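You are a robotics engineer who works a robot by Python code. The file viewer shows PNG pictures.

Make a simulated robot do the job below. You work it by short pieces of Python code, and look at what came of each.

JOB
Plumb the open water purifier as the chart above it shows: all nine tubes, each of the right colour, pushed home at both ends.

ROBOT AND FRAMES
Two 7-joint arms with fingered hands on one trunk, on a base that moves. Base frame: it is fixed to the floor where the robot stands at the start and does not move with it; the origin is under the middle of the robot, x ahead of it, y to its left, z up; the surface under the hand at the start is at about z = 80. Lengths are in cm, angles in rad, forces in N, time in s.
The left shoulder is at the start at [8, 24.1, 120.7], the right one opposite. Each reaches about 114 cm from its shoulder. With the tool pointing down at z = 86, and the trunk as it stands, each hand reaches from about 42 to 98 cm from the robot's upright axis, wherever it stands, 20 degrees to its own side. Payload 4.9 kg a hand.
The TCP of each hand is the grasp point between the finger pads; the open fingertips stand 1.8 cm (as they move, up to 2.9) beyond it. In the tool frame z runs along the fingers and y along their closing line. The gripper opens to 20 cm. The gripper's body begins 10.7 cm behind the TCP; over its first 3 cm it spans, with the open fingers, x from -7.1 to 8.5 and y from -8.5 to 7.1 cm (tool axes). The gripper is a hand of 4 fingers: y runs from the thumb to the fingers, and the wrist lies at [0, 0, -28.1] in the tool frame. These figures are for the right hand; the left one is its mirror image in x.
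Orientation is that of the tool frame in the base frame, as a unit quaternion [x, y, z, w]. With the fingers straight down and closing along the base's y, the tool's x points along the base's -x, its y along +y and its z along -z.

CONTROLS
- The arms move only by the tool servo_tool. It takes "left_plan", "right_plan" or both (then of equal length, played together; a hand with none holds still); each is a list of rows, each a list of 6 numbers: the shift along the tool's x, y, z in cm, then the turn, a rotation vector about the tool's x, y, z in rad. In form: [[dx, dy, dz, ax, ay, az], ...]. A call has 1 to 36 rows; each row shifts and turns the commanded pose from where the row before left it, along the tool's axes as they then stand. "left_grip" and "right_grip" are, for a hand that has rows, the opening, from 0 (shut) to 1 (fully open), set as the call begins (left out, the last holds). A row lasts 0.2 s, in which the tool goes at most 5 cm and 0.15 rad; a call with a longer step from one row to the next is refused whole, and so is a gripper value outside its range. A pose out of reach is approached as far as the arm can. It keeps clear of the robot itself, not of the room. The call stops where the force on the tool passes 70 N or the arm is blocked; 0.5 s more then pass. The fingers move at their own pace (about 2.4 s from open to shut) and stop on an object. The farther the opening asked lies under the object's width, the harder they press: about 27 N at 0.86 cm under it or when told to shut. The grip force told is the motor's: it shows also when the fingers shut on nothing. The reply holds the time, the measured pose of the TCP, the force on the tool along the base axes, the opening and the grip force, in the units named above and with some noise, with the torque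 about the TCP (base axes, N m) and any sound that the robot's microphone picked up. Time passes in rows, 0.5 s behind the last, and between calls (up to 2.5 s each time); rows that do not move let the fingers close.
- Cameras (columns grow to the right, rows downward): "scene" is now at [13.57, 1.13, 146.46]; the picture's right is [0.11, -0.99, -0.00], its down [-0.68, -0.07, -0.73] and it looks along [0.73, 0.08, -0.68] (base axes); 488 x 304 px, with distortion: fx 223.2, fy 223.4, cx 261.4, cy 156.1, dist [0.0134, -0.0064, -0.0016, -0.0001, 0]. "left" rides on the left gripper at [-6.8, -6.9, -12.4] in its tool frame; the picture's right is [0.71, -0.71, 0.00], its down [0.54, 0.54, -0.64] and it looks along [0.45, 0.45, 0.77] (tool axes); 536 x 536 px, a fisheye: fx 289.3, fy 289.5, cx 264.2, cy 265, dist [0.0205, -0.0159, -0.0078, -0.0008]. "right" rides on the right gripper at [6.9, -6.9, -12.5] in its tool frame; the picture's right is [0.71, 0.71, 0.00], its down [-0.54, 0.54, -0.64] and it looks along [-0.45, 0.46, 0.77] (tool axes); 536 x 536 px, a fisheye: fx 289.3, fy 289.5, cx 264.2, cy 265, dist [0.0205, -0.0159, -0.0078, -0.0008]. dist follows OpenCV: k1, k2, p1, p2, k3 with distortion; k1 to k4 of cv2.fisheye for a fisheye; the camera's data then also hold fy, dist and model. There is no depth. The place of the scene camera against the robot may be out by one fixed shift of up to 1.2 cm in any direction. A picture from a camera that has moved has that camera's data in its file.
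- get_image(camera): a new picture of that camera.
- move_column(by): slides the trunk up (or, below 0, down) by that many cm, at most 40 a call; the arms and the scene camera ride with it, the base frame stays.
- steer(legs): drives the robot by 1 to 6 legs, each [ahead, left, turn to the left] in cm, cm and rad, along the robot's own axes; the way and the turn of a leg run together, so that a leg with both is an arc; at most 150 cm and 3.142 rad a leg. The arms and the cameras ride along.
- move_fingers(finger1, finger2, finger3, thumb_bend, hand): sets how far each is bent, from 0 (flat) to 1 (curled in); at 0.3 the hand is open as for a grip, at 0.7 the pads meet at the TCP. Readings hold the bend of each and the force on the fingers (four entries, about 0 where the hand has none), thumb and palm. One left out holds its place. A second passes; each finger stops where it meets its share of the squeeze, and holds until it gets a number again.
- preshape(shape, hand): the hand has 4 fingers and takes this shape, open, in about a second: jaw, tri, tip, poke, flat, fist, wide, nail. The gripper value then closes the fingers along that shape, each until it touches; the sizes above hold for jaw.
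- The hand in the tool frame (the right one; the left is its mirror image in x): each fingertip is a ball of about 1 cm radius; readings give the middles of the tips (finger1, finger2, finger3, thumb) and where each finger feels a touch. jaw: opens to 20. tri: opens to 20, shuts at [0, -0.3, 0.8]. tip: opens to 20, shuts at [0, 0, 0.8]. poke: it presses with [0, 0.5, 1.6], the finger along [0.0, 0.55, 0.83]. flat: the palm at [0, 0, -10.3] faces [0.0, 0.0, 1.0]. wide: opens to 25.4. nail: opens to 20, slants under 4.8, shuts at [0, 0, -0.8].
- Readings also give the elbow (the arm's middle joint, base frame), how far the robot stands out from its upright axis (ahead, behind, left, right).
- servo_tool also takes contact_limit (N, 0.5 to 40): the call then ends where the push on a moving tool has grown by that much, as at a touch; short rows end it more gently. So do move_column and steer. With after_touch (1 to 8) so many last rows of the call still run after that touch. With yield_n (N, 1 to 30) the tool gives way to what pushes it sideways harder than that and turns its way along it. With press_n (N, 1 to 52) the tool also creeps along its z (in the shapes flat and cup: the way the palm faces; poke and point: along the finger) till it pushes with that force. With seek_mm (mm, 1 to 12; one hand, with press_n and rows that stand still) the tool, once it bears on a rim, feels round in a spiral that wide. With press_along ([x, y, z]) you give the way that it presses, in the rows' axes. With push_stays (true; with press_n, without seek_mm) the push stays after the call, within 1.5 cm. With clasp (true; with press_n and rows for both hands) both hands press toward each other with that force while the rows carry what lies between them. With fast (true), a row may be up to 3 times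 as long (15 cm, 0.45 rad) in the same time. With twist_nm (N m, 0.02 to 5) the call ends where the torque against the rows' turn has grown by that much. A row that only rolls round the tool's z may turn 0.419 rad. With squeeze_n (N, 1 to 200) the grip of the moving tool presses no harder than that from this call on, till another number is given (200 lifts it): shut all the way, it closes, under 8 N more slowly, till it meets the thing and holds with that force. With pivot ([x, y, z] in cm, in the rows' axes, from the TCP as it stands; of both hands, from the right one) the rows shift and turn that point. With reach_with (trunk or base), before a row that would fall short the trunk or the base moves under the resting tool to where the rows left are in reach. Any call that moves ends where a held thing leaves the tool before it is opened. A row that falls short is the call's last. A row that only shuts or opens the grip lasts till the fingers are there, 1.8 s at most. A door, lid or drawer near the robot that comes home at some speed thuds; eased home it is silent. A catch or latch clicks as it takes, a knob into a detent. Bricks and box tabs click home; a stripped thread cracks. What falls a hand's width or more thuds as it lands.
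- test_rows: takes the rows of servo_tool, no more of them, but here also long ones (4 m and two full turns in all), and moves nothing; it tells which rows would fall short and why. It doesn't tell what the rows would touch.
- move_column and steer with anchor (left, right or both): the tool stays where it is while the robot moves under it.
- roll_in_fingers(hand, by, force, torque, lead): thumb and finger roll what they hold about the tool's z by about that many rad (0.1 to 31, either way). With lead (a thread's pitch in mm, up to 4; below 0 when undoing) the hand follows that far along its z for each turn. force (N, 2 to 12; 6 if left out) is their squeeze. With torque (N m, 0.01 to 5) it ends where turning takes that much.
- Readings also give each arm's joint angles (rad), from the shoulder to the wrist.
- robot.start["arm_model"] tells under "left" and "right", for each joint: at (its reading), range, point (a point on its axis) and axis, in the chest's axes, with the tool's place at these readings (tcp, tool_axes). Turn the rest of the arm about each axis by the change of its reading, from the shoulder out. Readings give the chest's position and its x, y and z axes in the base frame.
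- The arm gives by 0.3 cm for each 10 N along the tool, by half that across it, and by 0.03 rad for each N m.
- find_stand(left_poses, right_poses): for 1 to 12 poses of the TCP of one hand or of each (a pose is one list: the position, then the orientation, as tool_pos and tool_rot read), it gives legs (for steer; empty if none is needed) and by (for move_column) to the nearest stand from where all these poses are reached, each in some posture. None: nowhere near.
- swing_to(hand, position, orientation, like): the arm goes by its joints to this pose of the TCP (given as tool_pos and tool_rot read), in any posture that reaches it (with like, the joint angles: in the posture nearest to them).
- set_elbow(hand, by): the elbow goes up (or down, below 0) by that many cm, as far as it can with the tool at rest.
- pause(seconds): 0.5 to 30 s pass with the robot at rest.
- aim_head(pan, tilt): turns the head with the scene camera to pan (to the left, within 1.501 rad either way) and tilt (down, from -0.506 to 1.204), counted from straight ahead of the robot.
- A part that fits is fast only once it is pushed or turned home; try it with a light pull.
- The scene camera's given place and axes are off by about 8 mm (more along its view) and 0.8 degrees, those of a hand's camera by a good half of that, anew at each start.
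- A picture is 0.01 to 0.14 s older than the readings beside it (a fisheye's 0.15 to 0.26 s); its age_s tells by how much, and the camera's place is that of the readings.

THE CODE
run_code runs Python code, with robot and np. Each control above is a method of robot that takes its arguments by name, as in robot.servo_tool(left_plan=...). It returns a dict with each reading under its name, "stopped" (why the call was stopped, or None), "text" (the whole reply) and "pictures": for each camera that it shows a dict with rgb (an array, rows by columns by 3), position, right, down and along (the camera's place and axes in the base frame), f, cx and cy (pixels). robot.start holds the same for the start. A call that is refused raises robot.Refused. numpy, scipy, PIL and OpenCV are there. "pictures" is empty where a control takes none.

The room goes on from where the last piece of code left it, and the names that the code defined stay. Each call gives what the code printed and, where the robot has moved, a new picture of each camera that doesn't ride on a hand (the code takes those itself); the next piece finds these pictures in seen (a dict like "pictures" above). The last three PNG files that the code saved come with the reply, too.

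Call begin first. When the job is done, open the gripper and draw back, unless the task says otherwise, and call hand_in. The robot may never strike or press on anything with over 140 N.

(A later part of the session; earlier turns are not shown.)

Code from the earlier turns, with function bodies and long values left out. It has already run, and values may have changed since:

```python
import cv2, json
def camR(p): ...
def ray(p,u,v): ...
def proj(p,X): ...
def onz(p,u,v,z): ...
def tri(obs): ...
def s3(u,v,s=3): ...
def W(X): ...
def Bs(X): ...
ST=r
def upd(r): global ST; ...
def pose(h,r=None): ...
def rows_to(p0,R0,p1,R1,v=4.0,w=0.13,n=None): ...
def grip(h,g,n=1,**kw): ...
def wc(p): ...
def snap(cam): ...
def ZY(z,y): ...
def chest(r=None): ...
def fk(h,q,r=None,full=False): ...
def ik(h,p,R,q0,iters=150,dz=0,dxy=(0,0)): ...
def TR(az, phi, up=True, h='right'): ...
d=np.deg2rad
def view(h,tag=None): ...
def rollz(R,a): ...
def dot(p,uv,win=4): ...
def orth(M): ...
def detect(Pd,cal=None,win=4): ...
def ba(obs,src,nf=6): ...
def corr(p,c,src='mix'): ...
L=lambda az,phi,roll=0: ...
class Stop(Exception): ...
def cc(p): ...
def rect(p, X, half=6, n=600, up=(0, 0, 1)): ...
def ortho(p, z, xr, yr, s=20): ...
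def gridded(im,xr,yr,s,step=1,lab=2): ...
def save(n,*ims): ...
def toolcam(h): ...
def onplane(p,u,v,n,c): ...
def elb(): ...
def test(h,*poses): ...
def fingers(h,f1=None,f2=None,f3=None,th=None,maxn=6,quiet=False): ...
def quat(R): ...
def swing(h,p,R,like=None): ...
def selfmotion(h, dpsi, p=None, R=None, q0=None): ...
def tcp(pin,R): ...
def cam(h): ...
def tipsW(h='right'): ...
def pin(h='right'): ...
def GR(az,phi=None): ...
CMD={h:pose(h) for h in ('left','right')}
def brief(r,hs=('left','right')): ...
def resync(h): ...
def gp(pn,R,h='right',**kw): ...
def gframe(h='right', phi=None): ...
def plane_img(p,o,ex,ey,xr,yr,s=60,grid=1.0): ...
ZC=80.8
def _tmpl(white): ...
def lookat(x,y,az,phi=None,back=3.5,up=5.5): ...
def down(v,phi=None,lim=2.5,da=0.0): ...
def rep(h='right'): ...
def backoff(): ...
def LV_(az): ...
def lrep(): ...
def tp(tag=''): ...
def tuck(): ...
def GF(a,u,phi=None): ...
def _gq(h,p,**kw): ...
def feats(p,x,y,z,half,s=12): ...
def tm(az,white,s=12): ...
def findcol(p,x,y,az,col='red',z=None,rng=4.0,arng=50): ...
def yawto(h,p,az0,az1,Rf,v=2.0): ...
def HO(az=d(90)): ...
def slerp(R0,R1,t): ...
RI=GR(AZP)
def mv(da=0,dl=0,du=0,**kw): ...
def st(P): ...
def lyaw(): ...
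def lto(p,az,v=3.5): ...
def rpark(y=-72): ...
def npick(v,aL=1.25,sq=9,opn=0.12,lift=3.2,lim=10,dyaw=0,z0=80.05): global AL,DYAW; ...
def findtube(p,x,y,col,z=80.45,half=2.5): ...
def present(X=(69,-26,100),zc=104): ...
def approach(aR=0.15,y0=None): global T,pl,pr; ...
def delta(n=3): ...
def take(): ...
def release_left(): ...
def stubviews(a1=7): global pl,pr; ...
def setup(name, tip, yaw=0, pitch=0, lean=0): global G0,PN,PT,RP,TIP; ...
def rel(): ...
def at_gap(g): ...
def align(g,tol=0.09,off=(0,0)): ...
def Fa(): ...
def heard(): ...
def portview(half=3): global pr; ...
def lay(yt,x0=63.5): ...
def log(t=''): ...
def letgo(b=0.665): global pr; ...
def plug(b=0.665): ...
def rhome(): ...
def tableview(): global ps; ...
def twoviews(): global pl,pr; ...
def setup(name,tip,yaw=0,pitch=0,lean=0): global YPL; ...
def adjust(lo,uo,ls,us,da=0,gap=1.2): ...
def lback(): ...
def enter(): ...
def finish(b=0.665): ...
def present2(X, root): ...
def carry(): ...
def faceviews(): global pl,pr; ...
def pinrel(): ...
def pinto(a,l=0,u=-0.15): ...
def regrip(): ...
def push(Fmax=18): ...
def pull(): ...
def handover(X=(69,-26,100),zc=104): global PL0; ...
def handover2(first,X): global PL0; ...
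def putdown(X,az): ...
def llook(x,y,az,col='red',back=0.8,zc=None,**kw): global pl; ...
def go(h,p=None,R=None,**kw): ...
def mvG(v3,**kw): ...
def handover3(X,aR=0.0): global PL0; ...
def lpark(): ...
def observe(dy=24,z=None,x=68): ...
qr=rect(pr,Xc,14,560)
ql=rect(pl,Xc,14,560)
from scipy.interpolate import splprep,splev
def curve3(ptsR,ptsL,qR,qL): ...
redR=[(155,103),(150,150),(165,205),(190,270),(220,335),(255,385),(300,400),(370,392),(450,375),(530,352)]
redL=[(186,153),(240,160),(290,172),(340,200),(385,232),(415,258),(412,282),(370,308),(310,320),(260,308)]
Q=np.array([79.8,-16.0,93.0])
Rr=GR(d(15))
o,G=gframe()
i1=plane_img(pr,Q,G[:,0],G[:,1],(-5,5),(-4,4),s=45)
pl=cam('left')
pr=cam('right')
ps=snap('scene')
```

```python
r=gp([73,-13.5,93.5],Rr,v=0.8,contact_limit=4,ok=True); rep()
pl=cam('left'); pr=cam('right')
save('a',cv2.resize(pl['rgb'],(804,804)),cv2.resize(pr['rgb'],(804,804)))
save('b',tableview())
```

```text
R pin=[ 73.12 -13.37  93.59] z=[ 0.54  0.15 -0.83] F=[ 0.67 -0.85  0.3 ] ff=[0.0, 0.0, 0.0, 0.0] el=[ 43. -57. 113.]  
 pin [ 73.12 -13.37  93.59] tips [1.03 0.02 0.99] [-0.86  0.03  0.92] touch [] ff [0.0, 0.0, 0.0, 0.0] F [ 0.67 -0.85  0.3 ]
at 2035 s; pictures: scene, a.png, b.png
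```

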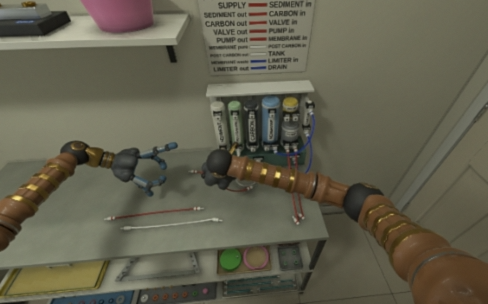

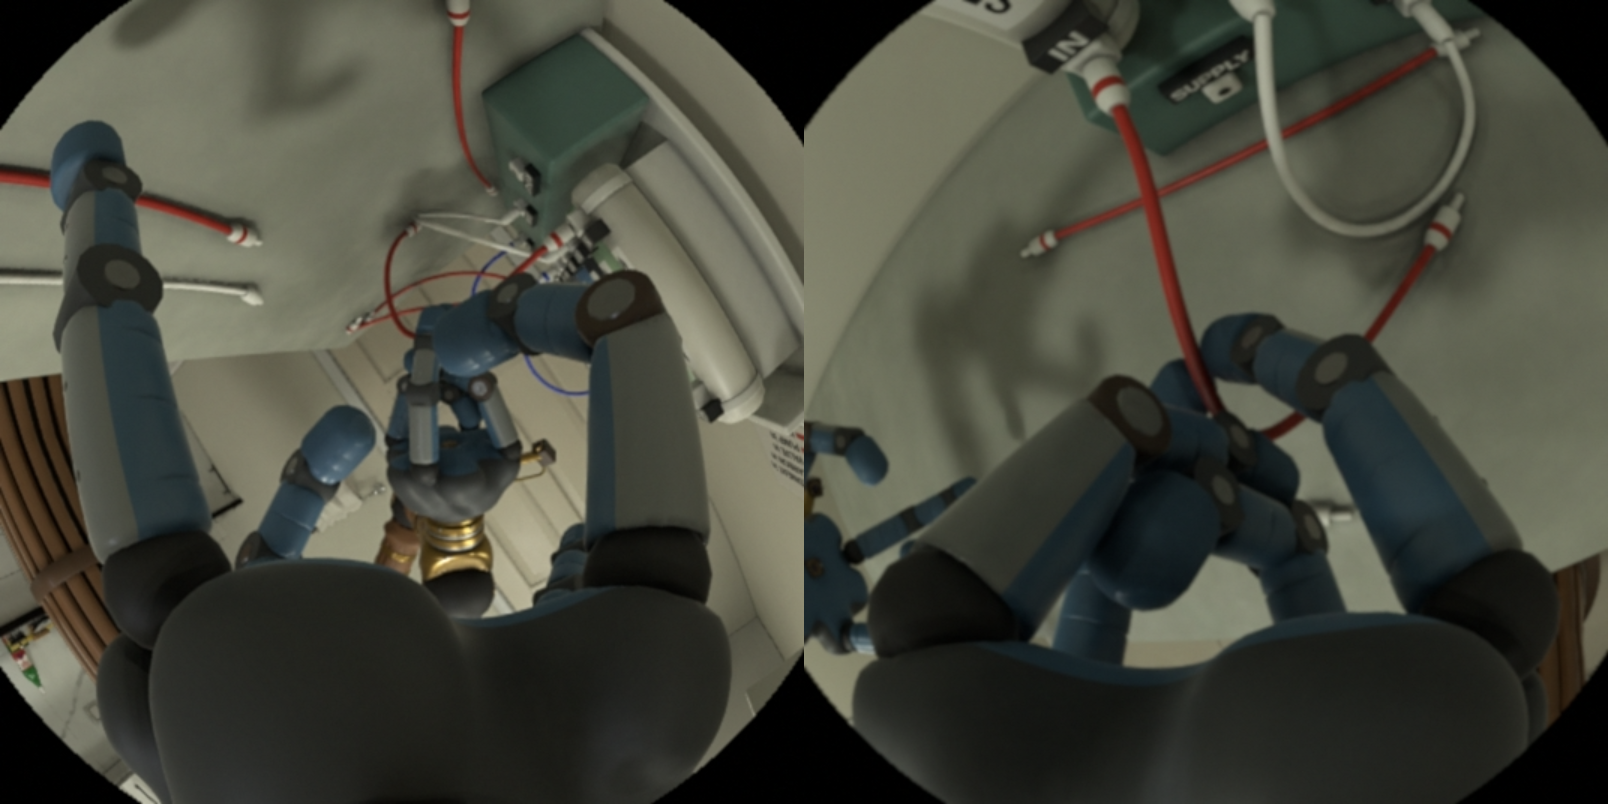

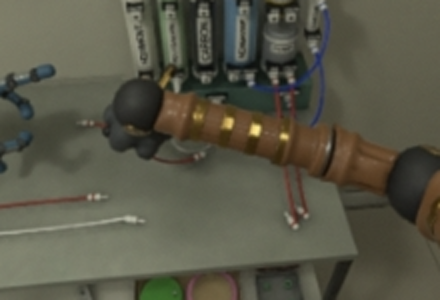

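```python
r=gp([64,-15,91],Rr,v=0.8,contact_limit=4,ok=True); rep()
pl=cam('left'); pr=cam('right')
save('a',cv2.resize(pl['rgb'],(804,804)),cv2.resize(pr['rgb'],(804,804)))
save('b',tableview())
```

```text
R pin=[ 67.64 -14.42  91.84] z=[ 0.53  0.15 -0.83] F=[ 1.36 -0.35  1.  ] ff=[0.1, 0.1, 0.0, 0.1] el=[ 40. -59. 111.]  ["stopped in row 9 (right hand): the force on the tool changed by as much as was asked; the commanded pose now lies on the row's line, as far along as the tool got"]
 pin [ 67.64 -14.42  91.84] tips [ 1.31 -0.21  1.04] [-1.14 -0.06  0.86] touch [] ff [0.1, 0.1, 0.0, 0.1] F [ 1.36 -0.35  1.  ]
at 2040 s; pictures: scene, a.png, b.png
```

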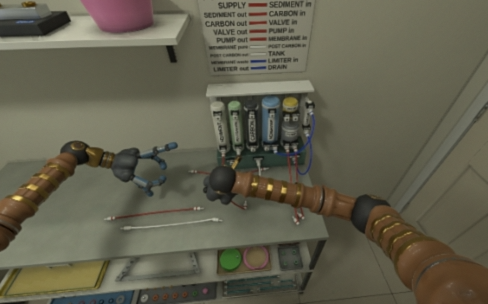

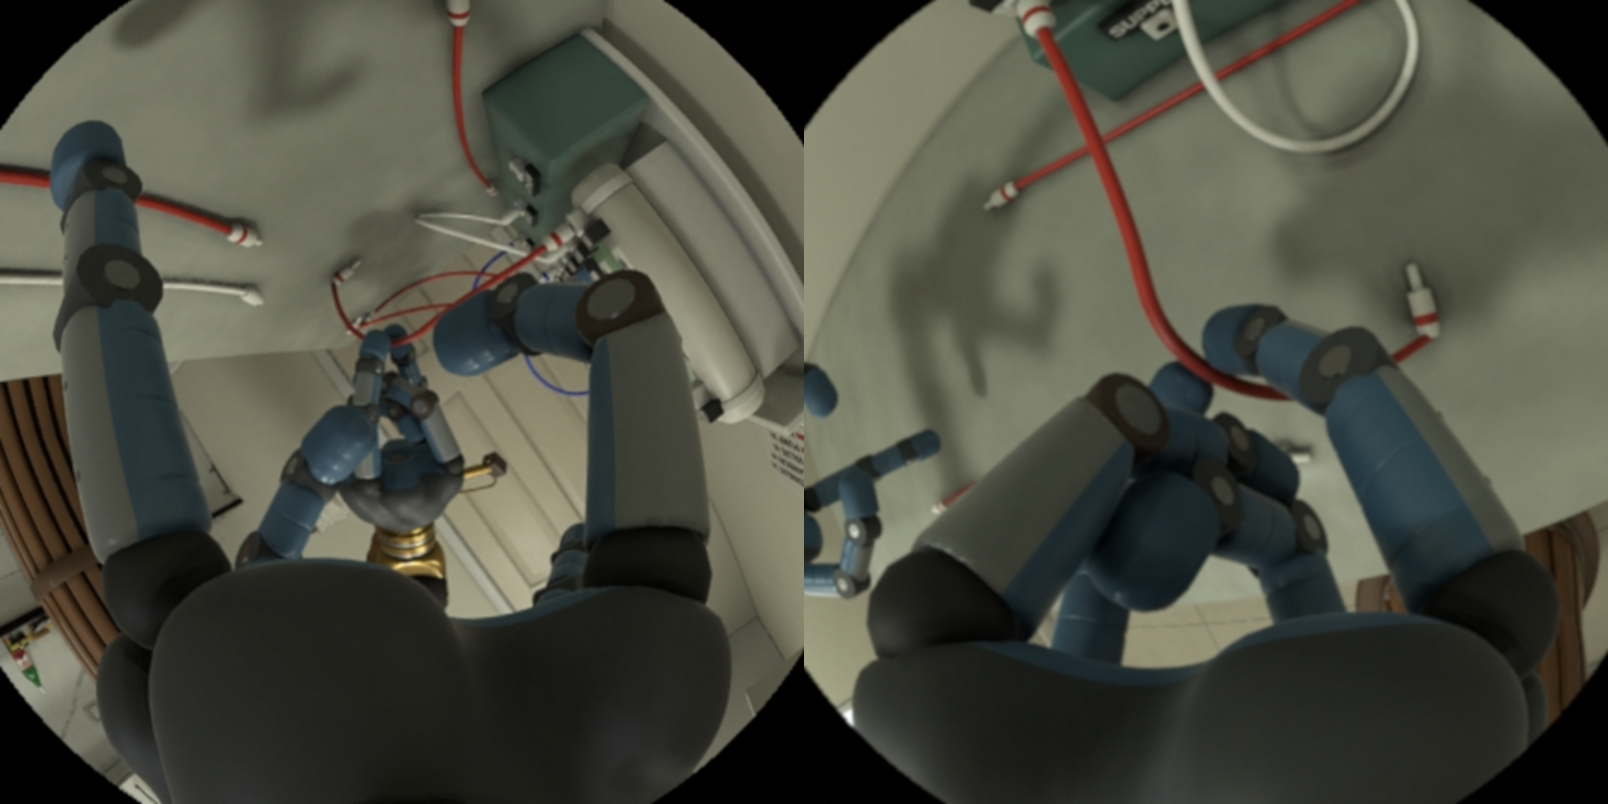

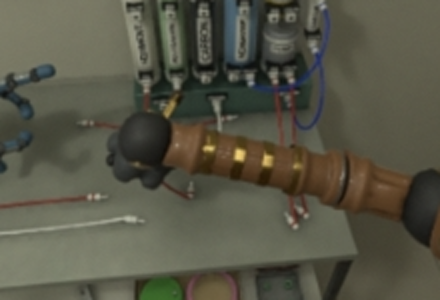

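```python
xr=(55,85); yr=(-40,0)
im=gridded(ortho(pr,ZC,xr,yr,20),xr,yr,20,step=2,lab=2)
save('a',im)
print(onz(pr,(1420-804)/1.5,300/1.5,ZC),onz(pr,(1412-804)/1.5,268/1.5,ZC))
t=np.array(ST['left_fingertips']); print(t)
```

```text
[ 66.68 -23.45  80.8 ] [ 68.55 -23.7   80.8 ]
[[-13.99   0.07  -0.81]
 [  0.08   3.03  -0.82]
 [ 14.6    0.02  -1.3 ]
 [  0.02  -2.98  -0.79]]
at 2040 s; pictures: a.png
```

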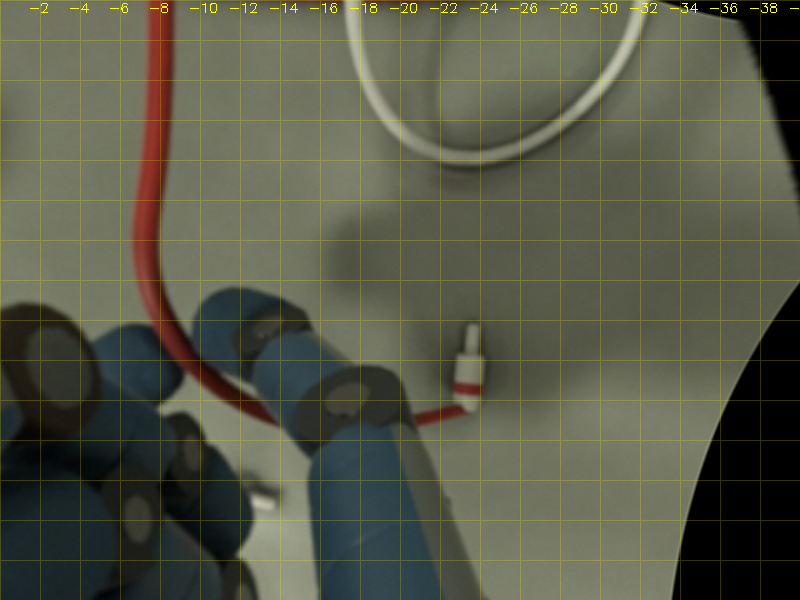

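```python
r=gp([68.5,-13,90.5],Rr,v=0.5,contact_limit=4,ok=True); 
r=gp([68.5,-7,89],Rr,v=0.7,contact_limit=4,ok=True); rep()
pl=cam('left'); pr=cam('right')
xr=(55,85); yr=(-36,4)
im=gridded(ortho(pr,ZC,xr,yr,20),xr,yr,20,step=2,lab=2)
save('a',im,cv2.resize(pl['rgb'],(600,600)))
```

```text
R pin=[ 68.46 -12.95  90.44] z=[ 0.54  0.15 -0.83] F=[ 0.19 -0.7   0.  ] ff=[0.0, 0.0, 0.0, 0.1] el=[ 41. -57. 111.]  
R pin=[68.47 -7.16 89.12] z=[ 0.54  0.14 -0.83] F=[ 2.94 -1.92  0.7 ] ff=[0.0, 0.0, 0.0, 0.0] el=[ 42. -52. 112.]  
 pin [68.47 -7.16 89.12] tips [ 1.41 -0.16  1.02] [-1.05 -0.03  0.92] touch [] ff [0.0, 0.0, 0.0, 0.0] F [ 2.94 -1.92  0.7 ]
at 2045 s; pictures: scene, a.png
```

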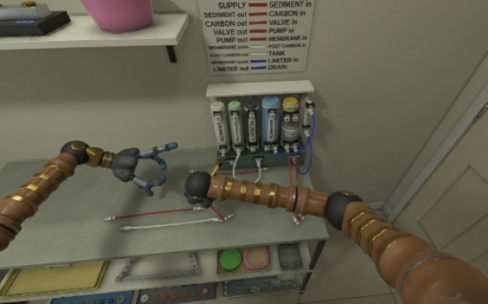

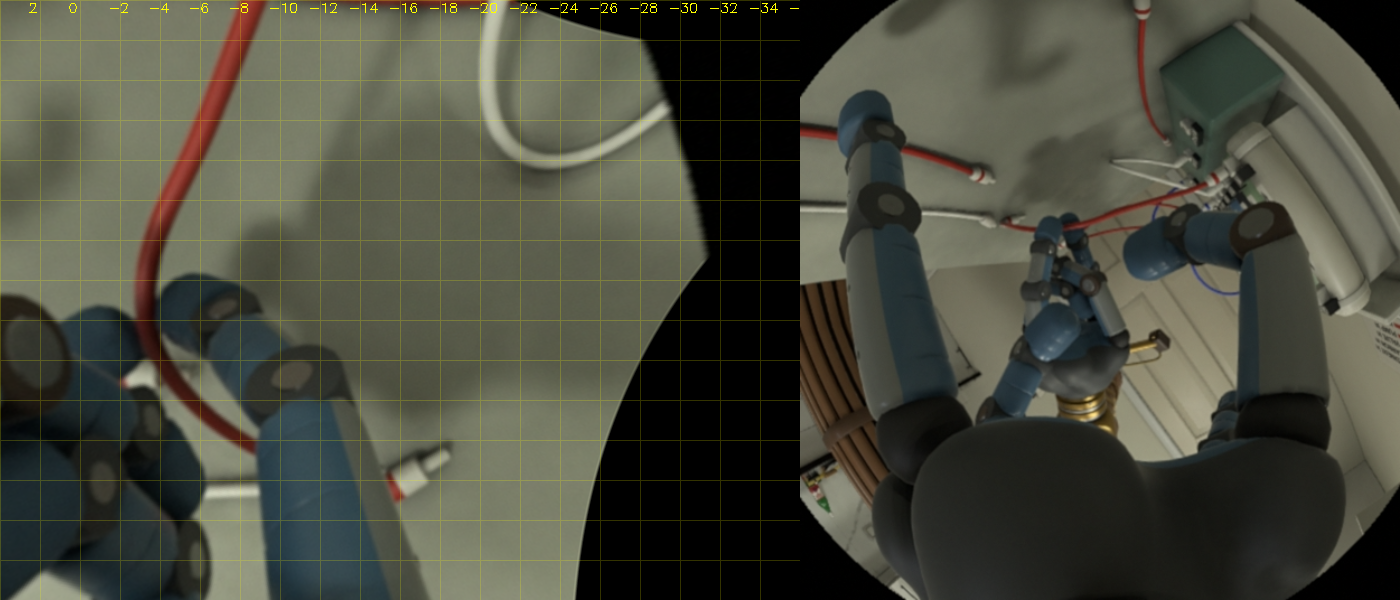

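```python
r=gp([68.6,-9.5,87.5],Rr,v=0.5,contact_limit=4,ok=True)
fingers('right',0.635,None,0.635,None,quiet=True)
p,R=CMD['right']; go('right',p-5*R[:,2],v=0.8,contact_limit=4,ok=True); go('right',CMD['right'][0]+[0,0,6],v=1.2,contact_limit=4,ok=True)
pr=cam('right')
xr=(52,82); yr=(-32,8)
im=gridded(ortho(pr,ZC,xr,yr,20),xr,yr,20,step=2,lab=2)
save('a',im,cv2.resize(pr['rgb'],(600,600)))
```

```text
R pin=[68.61 -9.41 87.54] z=[ 0.54  0.15 -0.83] F=[ 2.06 -0.47  0.4 ] ff=[0.0, 0.1, 0.1, 0.0] el=[ 41. -54. 111.]  
R pin=[ 65.95 -10.13  91.57] z=[ 0.54  0.15 -0.83] F=[ 0.32 -0.63 -0.6 ] ff=[0.0, 0.0, 0.0, 0.0] el=[ 41. -55. 111.]  
R pin=[ 65.87 -10.18  97.72] z=[ 0.54  0.15 -0.83] F=[ 0.7  -0.76 -0.6 ] ff=[0.1, 0.0, 0.0, 0.1] el=[ 43. -54. 114.]
at 2057 s; pictures: scene, a.png
```

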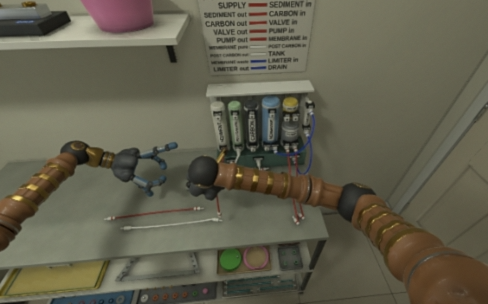

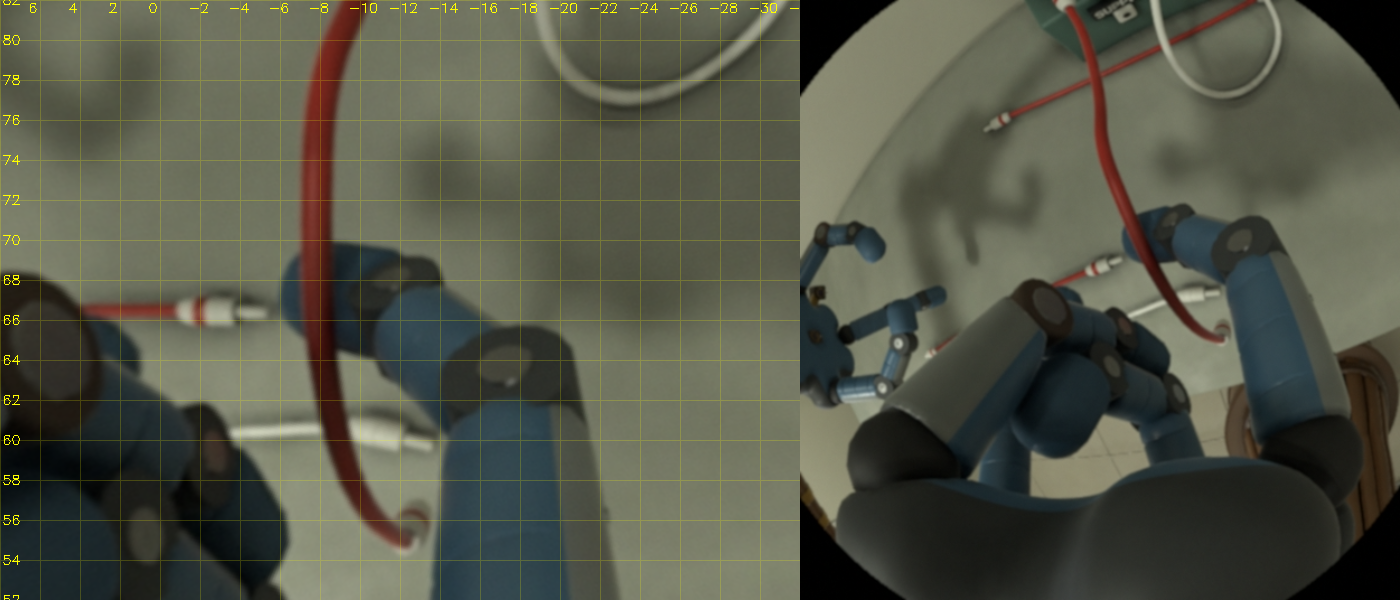

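```python
gp([68,-17,95],Rr,v=0.6,contact_limit=4,ok=True)
gp([69,-19,87],Rr,v=0.6,contact_limit=4,ok=True)
pr=cam('right'); pl=cam('left')
xr=(52,82); yr=(-32,8)
im=gridded(ortho(pr,ZC,xr,yr,20),xr,yr,20,step=2,lab=2)
save('a',im,cv2.resize(pl['rgb'],(600,600)))
```

```text
R pin=[ 67.67 -17.09  95.13] z=[ 0.54  0.14 -0.83] F=[-0.29  0.41  0.5 ] ff=[0.0, 0.1, 0.0, 0.0] el=[ 40. -61. 112.]  
R pin=[ 68.96 -19.38  86.97] z=[ 0.54  0.13 -0.83] F=[-0.16  0.16  0.2 ] ff=[0.0, 0.1, 0.0, 0.0] el=[ 38. -62. 109.]
at 2066 s; pictures: scene, a.png
```

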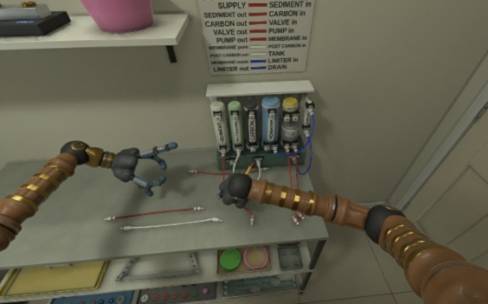

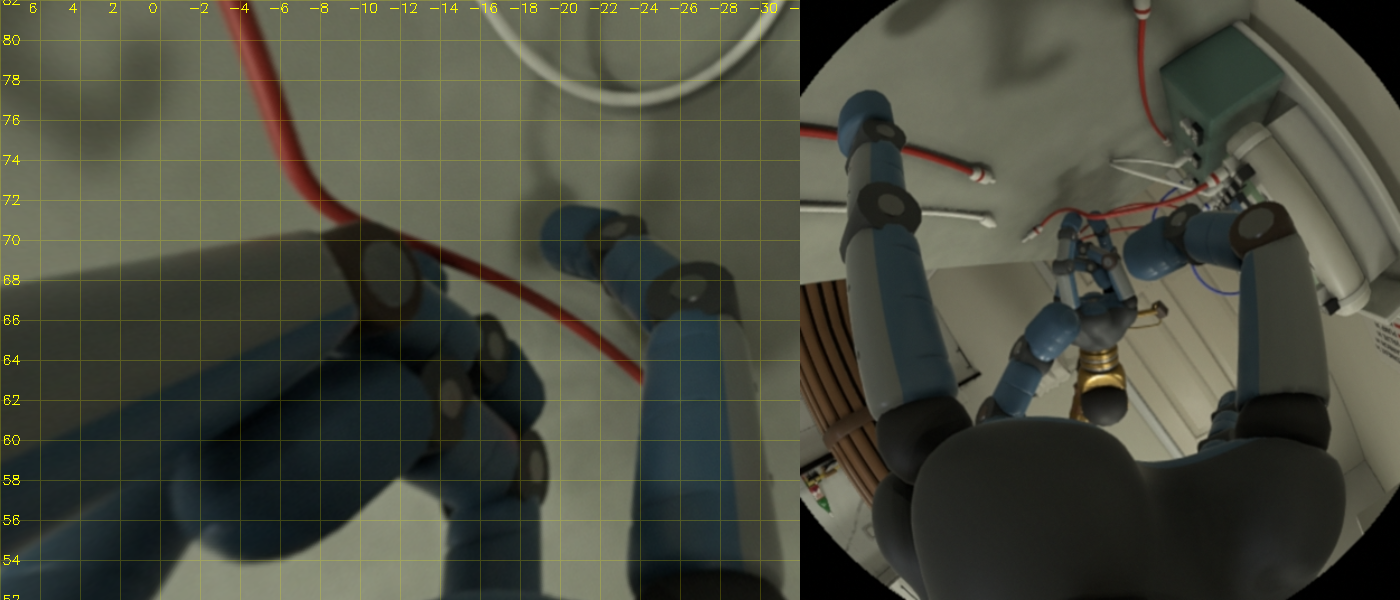

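```python
fingers('right',0.52,None,0.52,None,quiet=True)
p,R=CMD['right']; go('right',p-5*R[:,2],v=0.8,contact_limit=4,ok=True); go('right',CMD['right'][0]+[-1,0,5],v=1.2,contact_limit=4,ok=True)
pr=cam('right')
xr=(48,78); yr=(-42,-2)
im=gridded(ortho(pr,ZC,xr,yr,20),xr,yr,20,step=2,lab=2)
save('a',im,cv2.resize(pr['rgb'],(600,600)))
```

```text
R pin=[ 66.18 -19.93  91.19] z=[ 0.54  0.13 -0.83] F=[ 0.25 -0.51 -0.1 ] ff=[0.0, 0.1, 0.0, 0.0] el=[ 38. -63. 110.]  
R pin=[ 65.23 -19.83  96.19] z=[ 0.54  0.13 -0.83] F=[-0.41 -0.6   0.2 ] ff=[0.1, 0.0, 0.0, 0.1] el=[ 39. -63. 112.]
at 2075 s; pictures: scene, a.png
```

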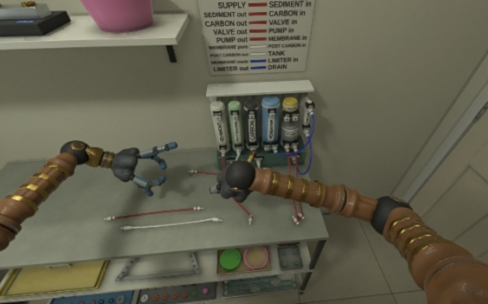

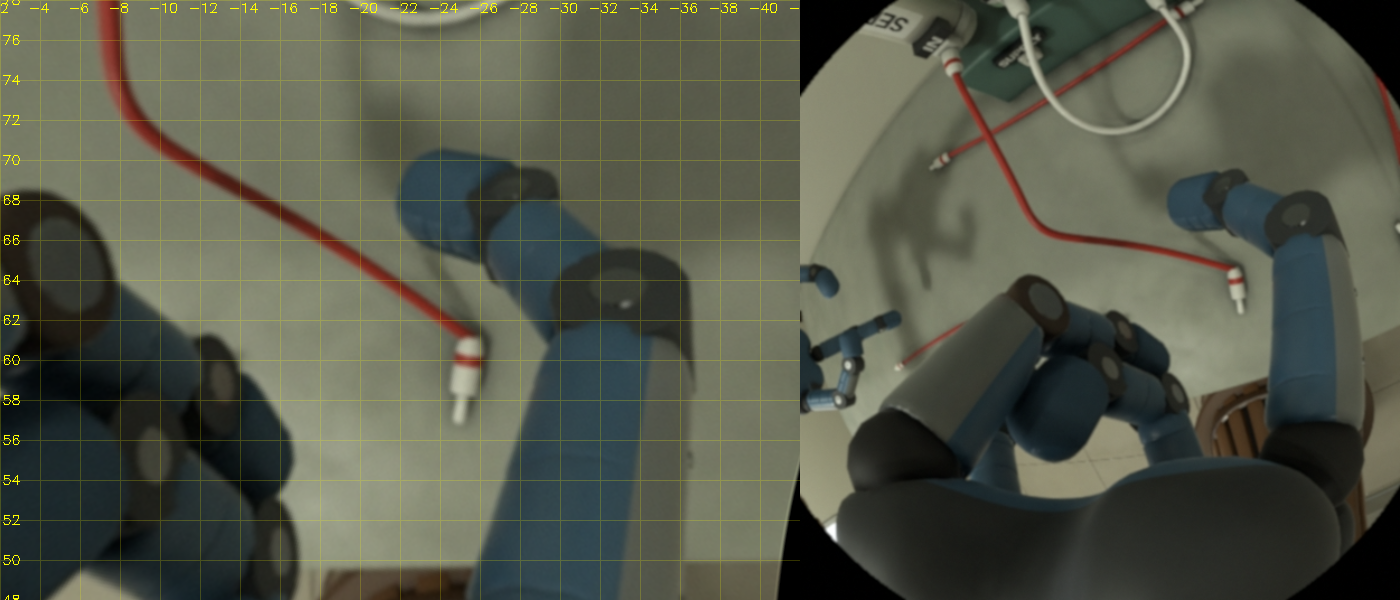

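```python
gp([64,-30,104],RI,quiet=True); rpark(-76); fingers('right',0.635,None,0.635,None,quiet=True)
lback()
print(CMD['left'][0],np.rad2deg(lyaw()))
lto([58,-5,103],d(130)); lto([58.5,-25,100],d(172))
v,s,im=llook(59.5,-25.3,d(172),'red',arng=25); save('a',im); elb()
```

```text
[ 62.86  13.7  102.99] 89.98569304129317
collar at 60.12 -25.53 heading 171.0 score 0.82
elbows [ 46.4   12.9  125.44] [  4.48 -94.14 133.85] q [0.431, 1.279, -1.831, 1.689, 1.243, -1.354, -0.387] [1.702, 1.491, -2.046, 2.178, 0.162, -0.522, -2.447]
at 2134 s; pictures: scene, a.png
```

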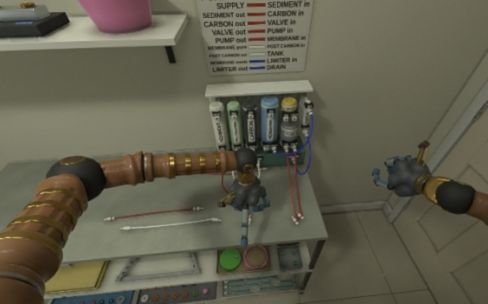

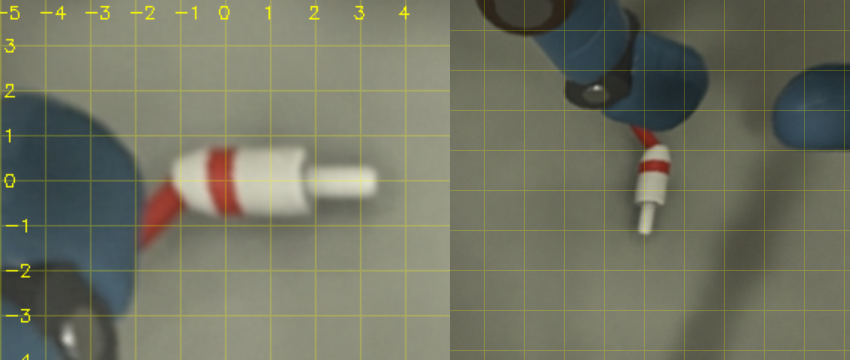

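```python
npick(v,aL=1.25)
go('left',[60,-21,89],v=1.5,quiet=True,contact_limit=5)
lto([62,-16,93],d(125),v=1.5); lrep()
handover3((66,-8,96))
```

```text
L tcp [ 58.83 -25.33  80.23] tips [-0.01  2.2  -0.8 ] [ 0.01 -2.19 -0.8 ] w 2.44 touch [[-0.02, 2.15, 0.13], [0.0, -2.23, 0.13]] ff [0.0, 2.6, 0.1, 0.0] F [-0.22 -0.98  5.4 ]
 L tcp [ 58.93 -25.4   80.12] tips [ 0.04  1.43 -1.04] [ 0.01 -1.45 -0.9 ] w 1.3 touch [[-0.05, 0.77, -0.75], [13.9, 0.0, -0.04], [0.06, -0.72, -0.93]] ff [0.0, 5.6, 2.2, 0.0] F [1.58 0.32 2.7 ]
 L tcp [ 58.96 -25.3   83.26] tips [-0.06  1.39 -0.92] [ 0.06 -1.38 -0.89] w 1.11 touch [[-0.01, 0.72, -0.72], [0.06, -0.66, -0.78]] ff [0.0, 6.5, 0.0, 0.1] F [-0.22 -0.03  0.  ]
 AL 1.2
 L tcp [ 61.99 -15.96  93.13] tips [-0.06  1.39 -0.92] [ 0.06 -1.38 -0.89] w 1.11 touch [[0.03, 0.71, -0.69], [0.02, -0.7, -0.82]] ff [0.1, 6.5, 0.1, 0.0] F [0.32 0.63 0.1 ]
 L tcp [66.07 -8.11 95.85] tips [-0.01  1.38 -0.8 ] [ 0.01 -1.42 -0.93] w 0.92 touch [[0.01, 0.75, -0.75], [0.0, -0.6, -0.62]] ff [0.0, 7.0, 0.0, 0.0] F [-0.35 -1.04  0.7 ]
 delta(a,u) [ 0.02 -0.23] sep 3.03 pin-left [-0.01 -1.26  0.73] [4.3, 0.0, 4.9]
 delta(a,u) [-0.04  0.21] sep 2.84 pin-left [ 0.22 -1.28  0.72] [4.8, 0.1, 5.1]
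 delta [0.07 0.31] sep 2.92 [8.6, 0.0, 8.7]
at 2215 s; pictures: scene, b.png
```

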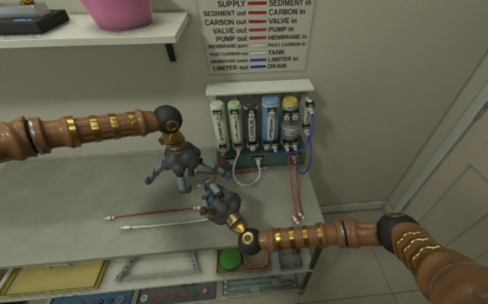

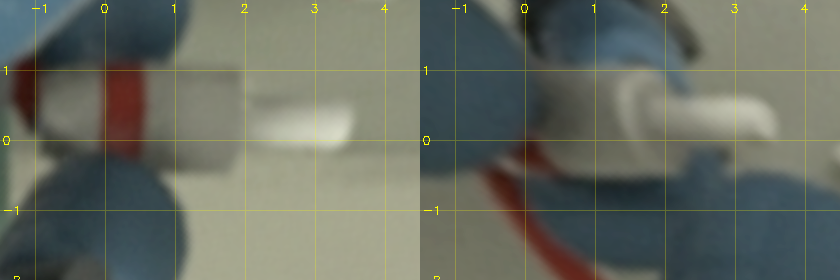

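```python
lpark(); setup('SUPPLY',[3.5,0.05,0.34],yaw=-2,pitch=-1,lean=-1.5)
gp([66,-17,95],slerp(CMD['right'][1],RP,0.55),v=1.2,w=0.1,contact_limit=5); gp([68.5,-19,90],RP,v=1.2,w=0.1,contact_limit=5)
observe(dy=24,x=70,z=97)
pl=cam('left'); pr=cam('right')
save('a',cv2.resize(pl['rgb'],(804,804)),cv2.resize(pr['rgb'],(804,804))); print(rel(),delta(2))
```

```text
R pin=[ 65.77 -17.13  94.75] z=[ 0.9   0.1  -0.42] F=[-0.57  0.19  0.3 ] ff=[8.4, 0.0, 8.6, 0.0] el=[ 28. -60. 101.]  
R pin=[ 68.55 -19.01  90.11] z=[ 0.57  0.05 -0.82] F=[-0.06 -0.19 -0.9 ] ff=[8.4, 0.1, 8.5, 0.0] el=[ 29. -53. 100.]  
[15.4   0.77 -4.69] (array([0.1 , 0.31]), np.float64(2.92))
at 2245 s; pictures: scene, a.png
```

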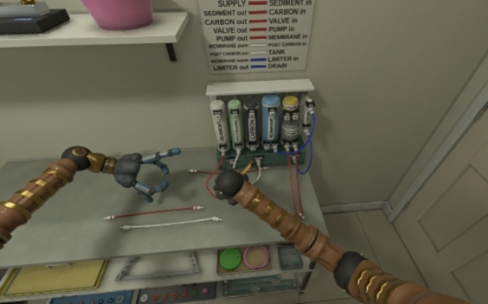

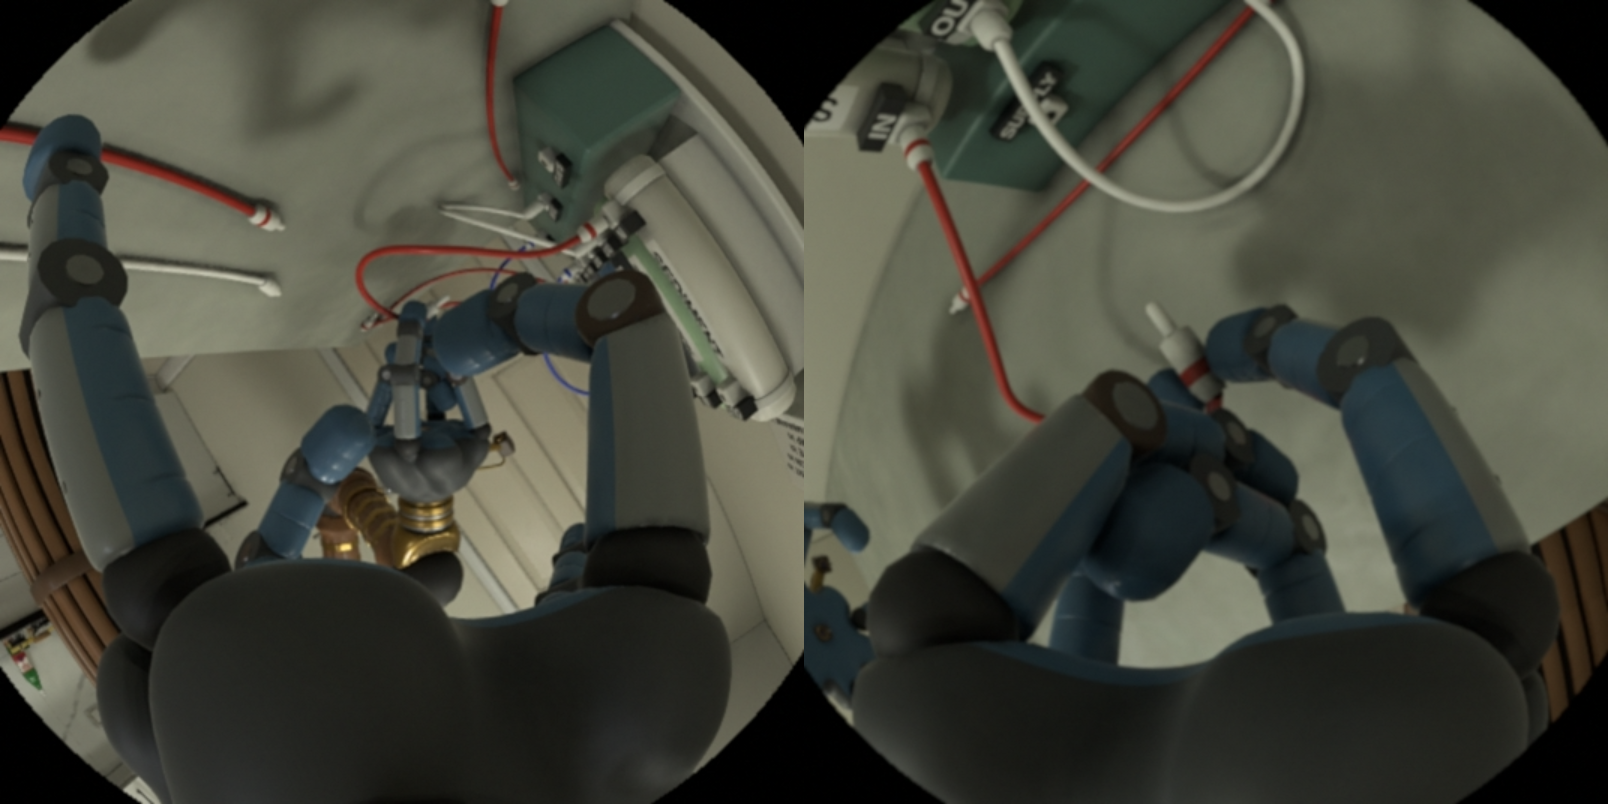

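```python
E=at_gap(2.5); print(E)
gp([74,-15.8,86.6],RP,v=0.8,contact_limit=4); gp([79,-15.8,85.8],RP,v=0.5,contact_limit=4,ok=True)
pl=cam('left'); pr=cam('right')
save('a',cv2.resize(pl['rgb'],(804,804)),cv2.resize(pr['rgb'],(804,804))); print(rel(),delta(2))
```

```text
[ 81.42 -17.85  85.44]
R pin=[ 73.98 -15.59  86.57] z=[ 0.57  0.05 -0.82] F=[ 0.22  0.35 -0.9 ] ff=[8.4, 0.0, 8.4, 0.0] el=[ 33. -51. 103.]  
R pin=[ 79.17 -15.99  85.75] z=[ 0.57  0.05 -0.82] F=[-0.38 -1.14  0.  ] ff=[8.5, 0.1, 8.3, 0.0] el=[ 36. -50. 105.]  
[ 4.74 -1.92 -0.27] (array([0.05, 0.37]), np.float64(2.81))
at 2257 s; pictures: scene, a.png
```

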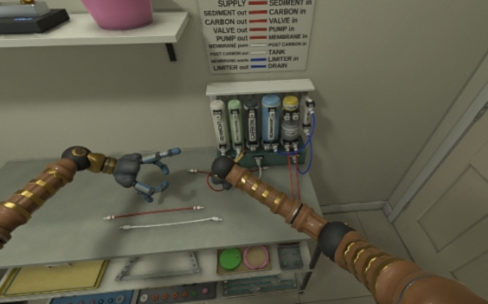

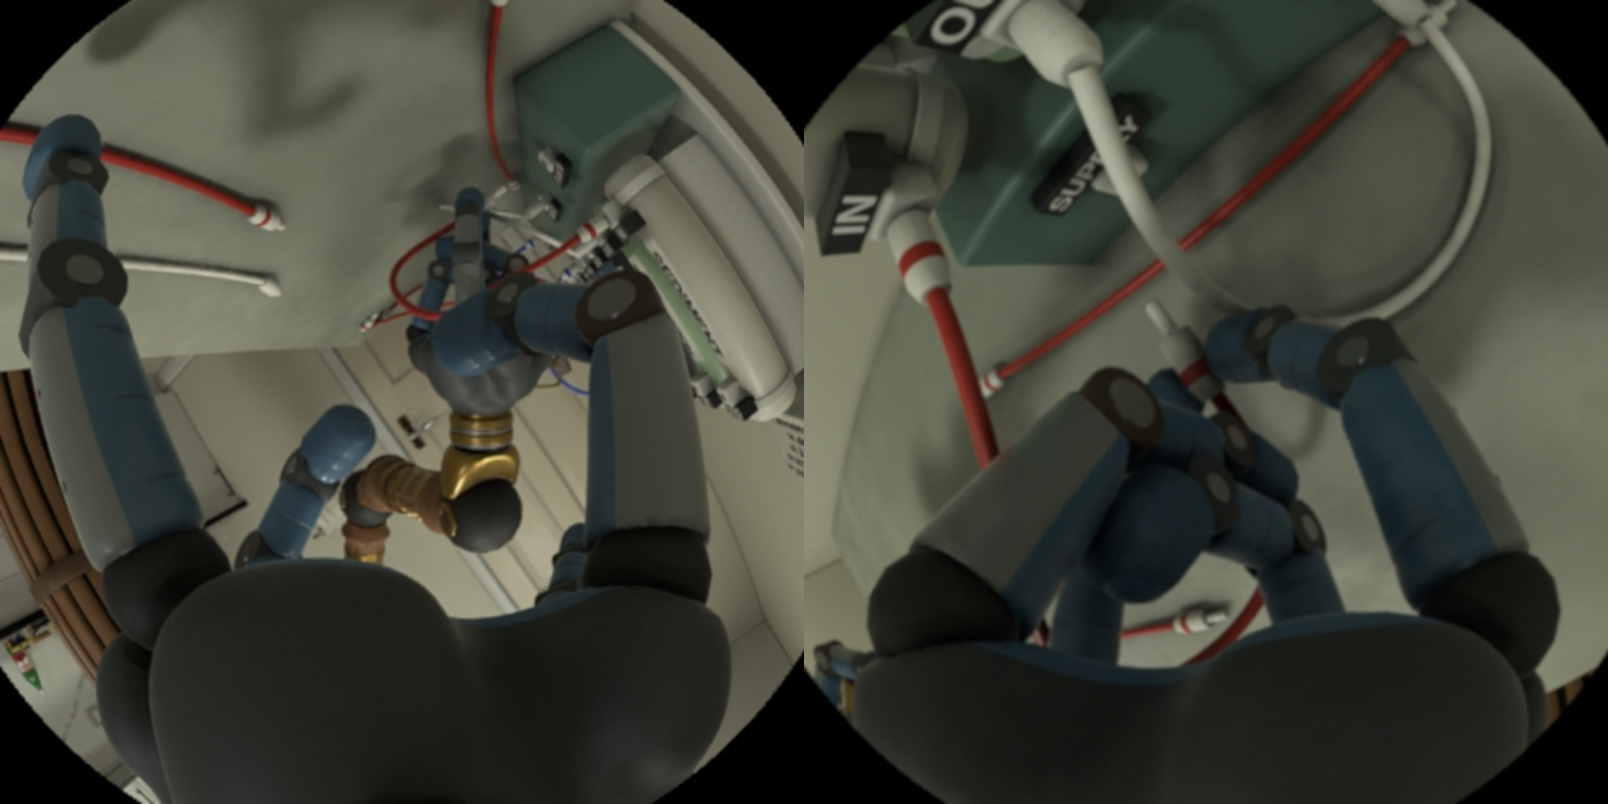

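```python
gp(at_gap(2.5),RP,v=0.4,contact_limit=5,ok=True); gp(at_gap(1.2),RP,v=0.4,contact_limit=5,ok=True); align(1.2); log('at gap')
save('a',twoviews()); save('b',cv2.resize(pl['rgb'],(804,804)),cv2.resize(pr['rgb'],(804,804))); print(delta(2))
```

```text
R pin=[ 81.44 -17.9   85.4 ] z=[ 0.57  0.05 -0.82] F=[-0.25 -0.76 -0.6 ] ff=[8.2, 0.1, 8.1, 0.1] el=[ 37. -50. 106.]  
R pin=[ 82.49 -17.67  85.37] z=[ 0.57  0.05 -0.82] F=[0.09 0.6  0.4 ] ff=[8.0, 0.1, 8.1, 0.0] el=[ 37. -50. 106.]  
  at gap rel [1.16 0.06 0.03] F 0.0 ff [8.0, 8.1] tip [1.24, 0.0, 0.65] 
rel [1.17 0.07 0.02] camL [-10.84  41.09  11.49] camR [-5.03 -6.98 14.53]
(array([-0.  ,  0.41]), np.float64(2.81))
at 2267 s; pictures: scene, a.png, b.png
```

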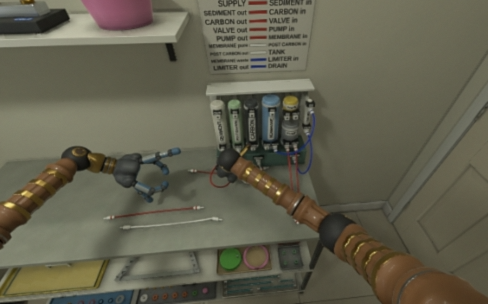

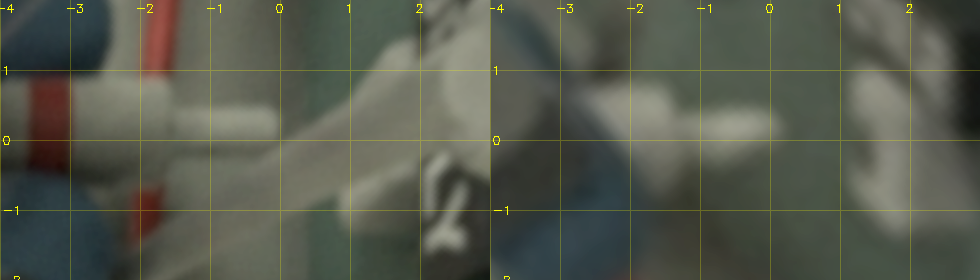

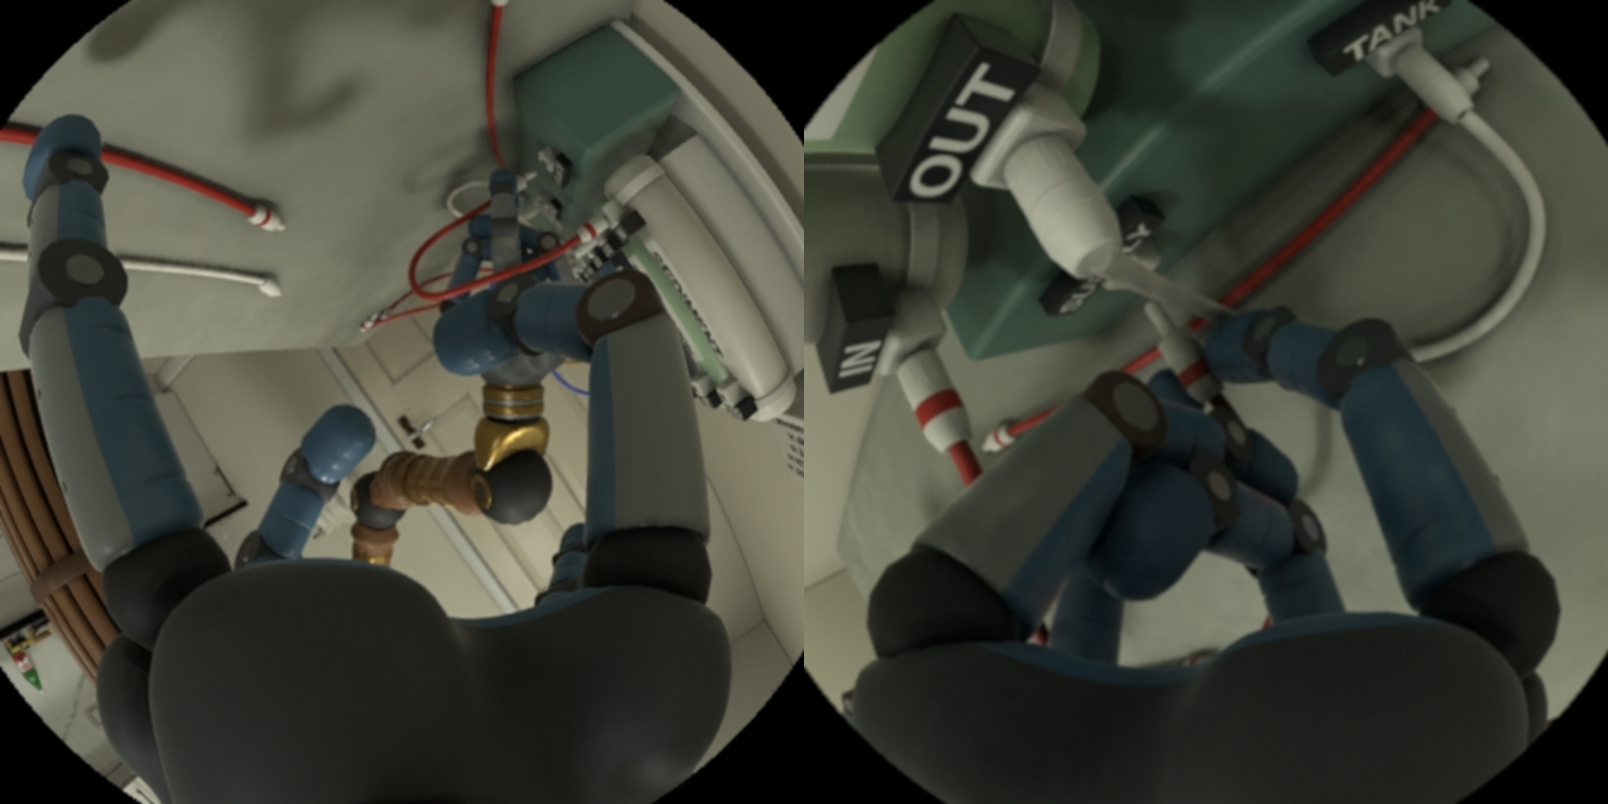

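```python
adjust(0.14,0.14,0,0)
ok=enter(); print(ok)
if ok:
    ok=push(); print('snap',ok)
    if ok: print('pull',pull())
save('a',faceviews()); save('b',cv2.resize(pl['rgb'],(804,804)),cv2.resize(pr['rgb'],(804,804)))
```

```text
tip [3.51 0.11 0.5 ] yaw,pitch [-1.8 -1.1 -1.5]
  touch rel [-0.65  0.06 -0.27] F 2.0 ff [8.1, 8.5] tip [1.19, 0.12, 0.66] 
True
  push rel [-2.31 -0.2  -0.18] F 9.7 ff [10.1, 9.3] tip [1.16, 0.67, 0.64] ['heard: snap']
snap True
  pull rel [-1.65  0.01 -0.22] F -5.1 ff [6.6, 8.2] tip [1.28, -0.07, 0.63] 
pull True
at 2288 s; pictures: scene, a.png, b.png
```

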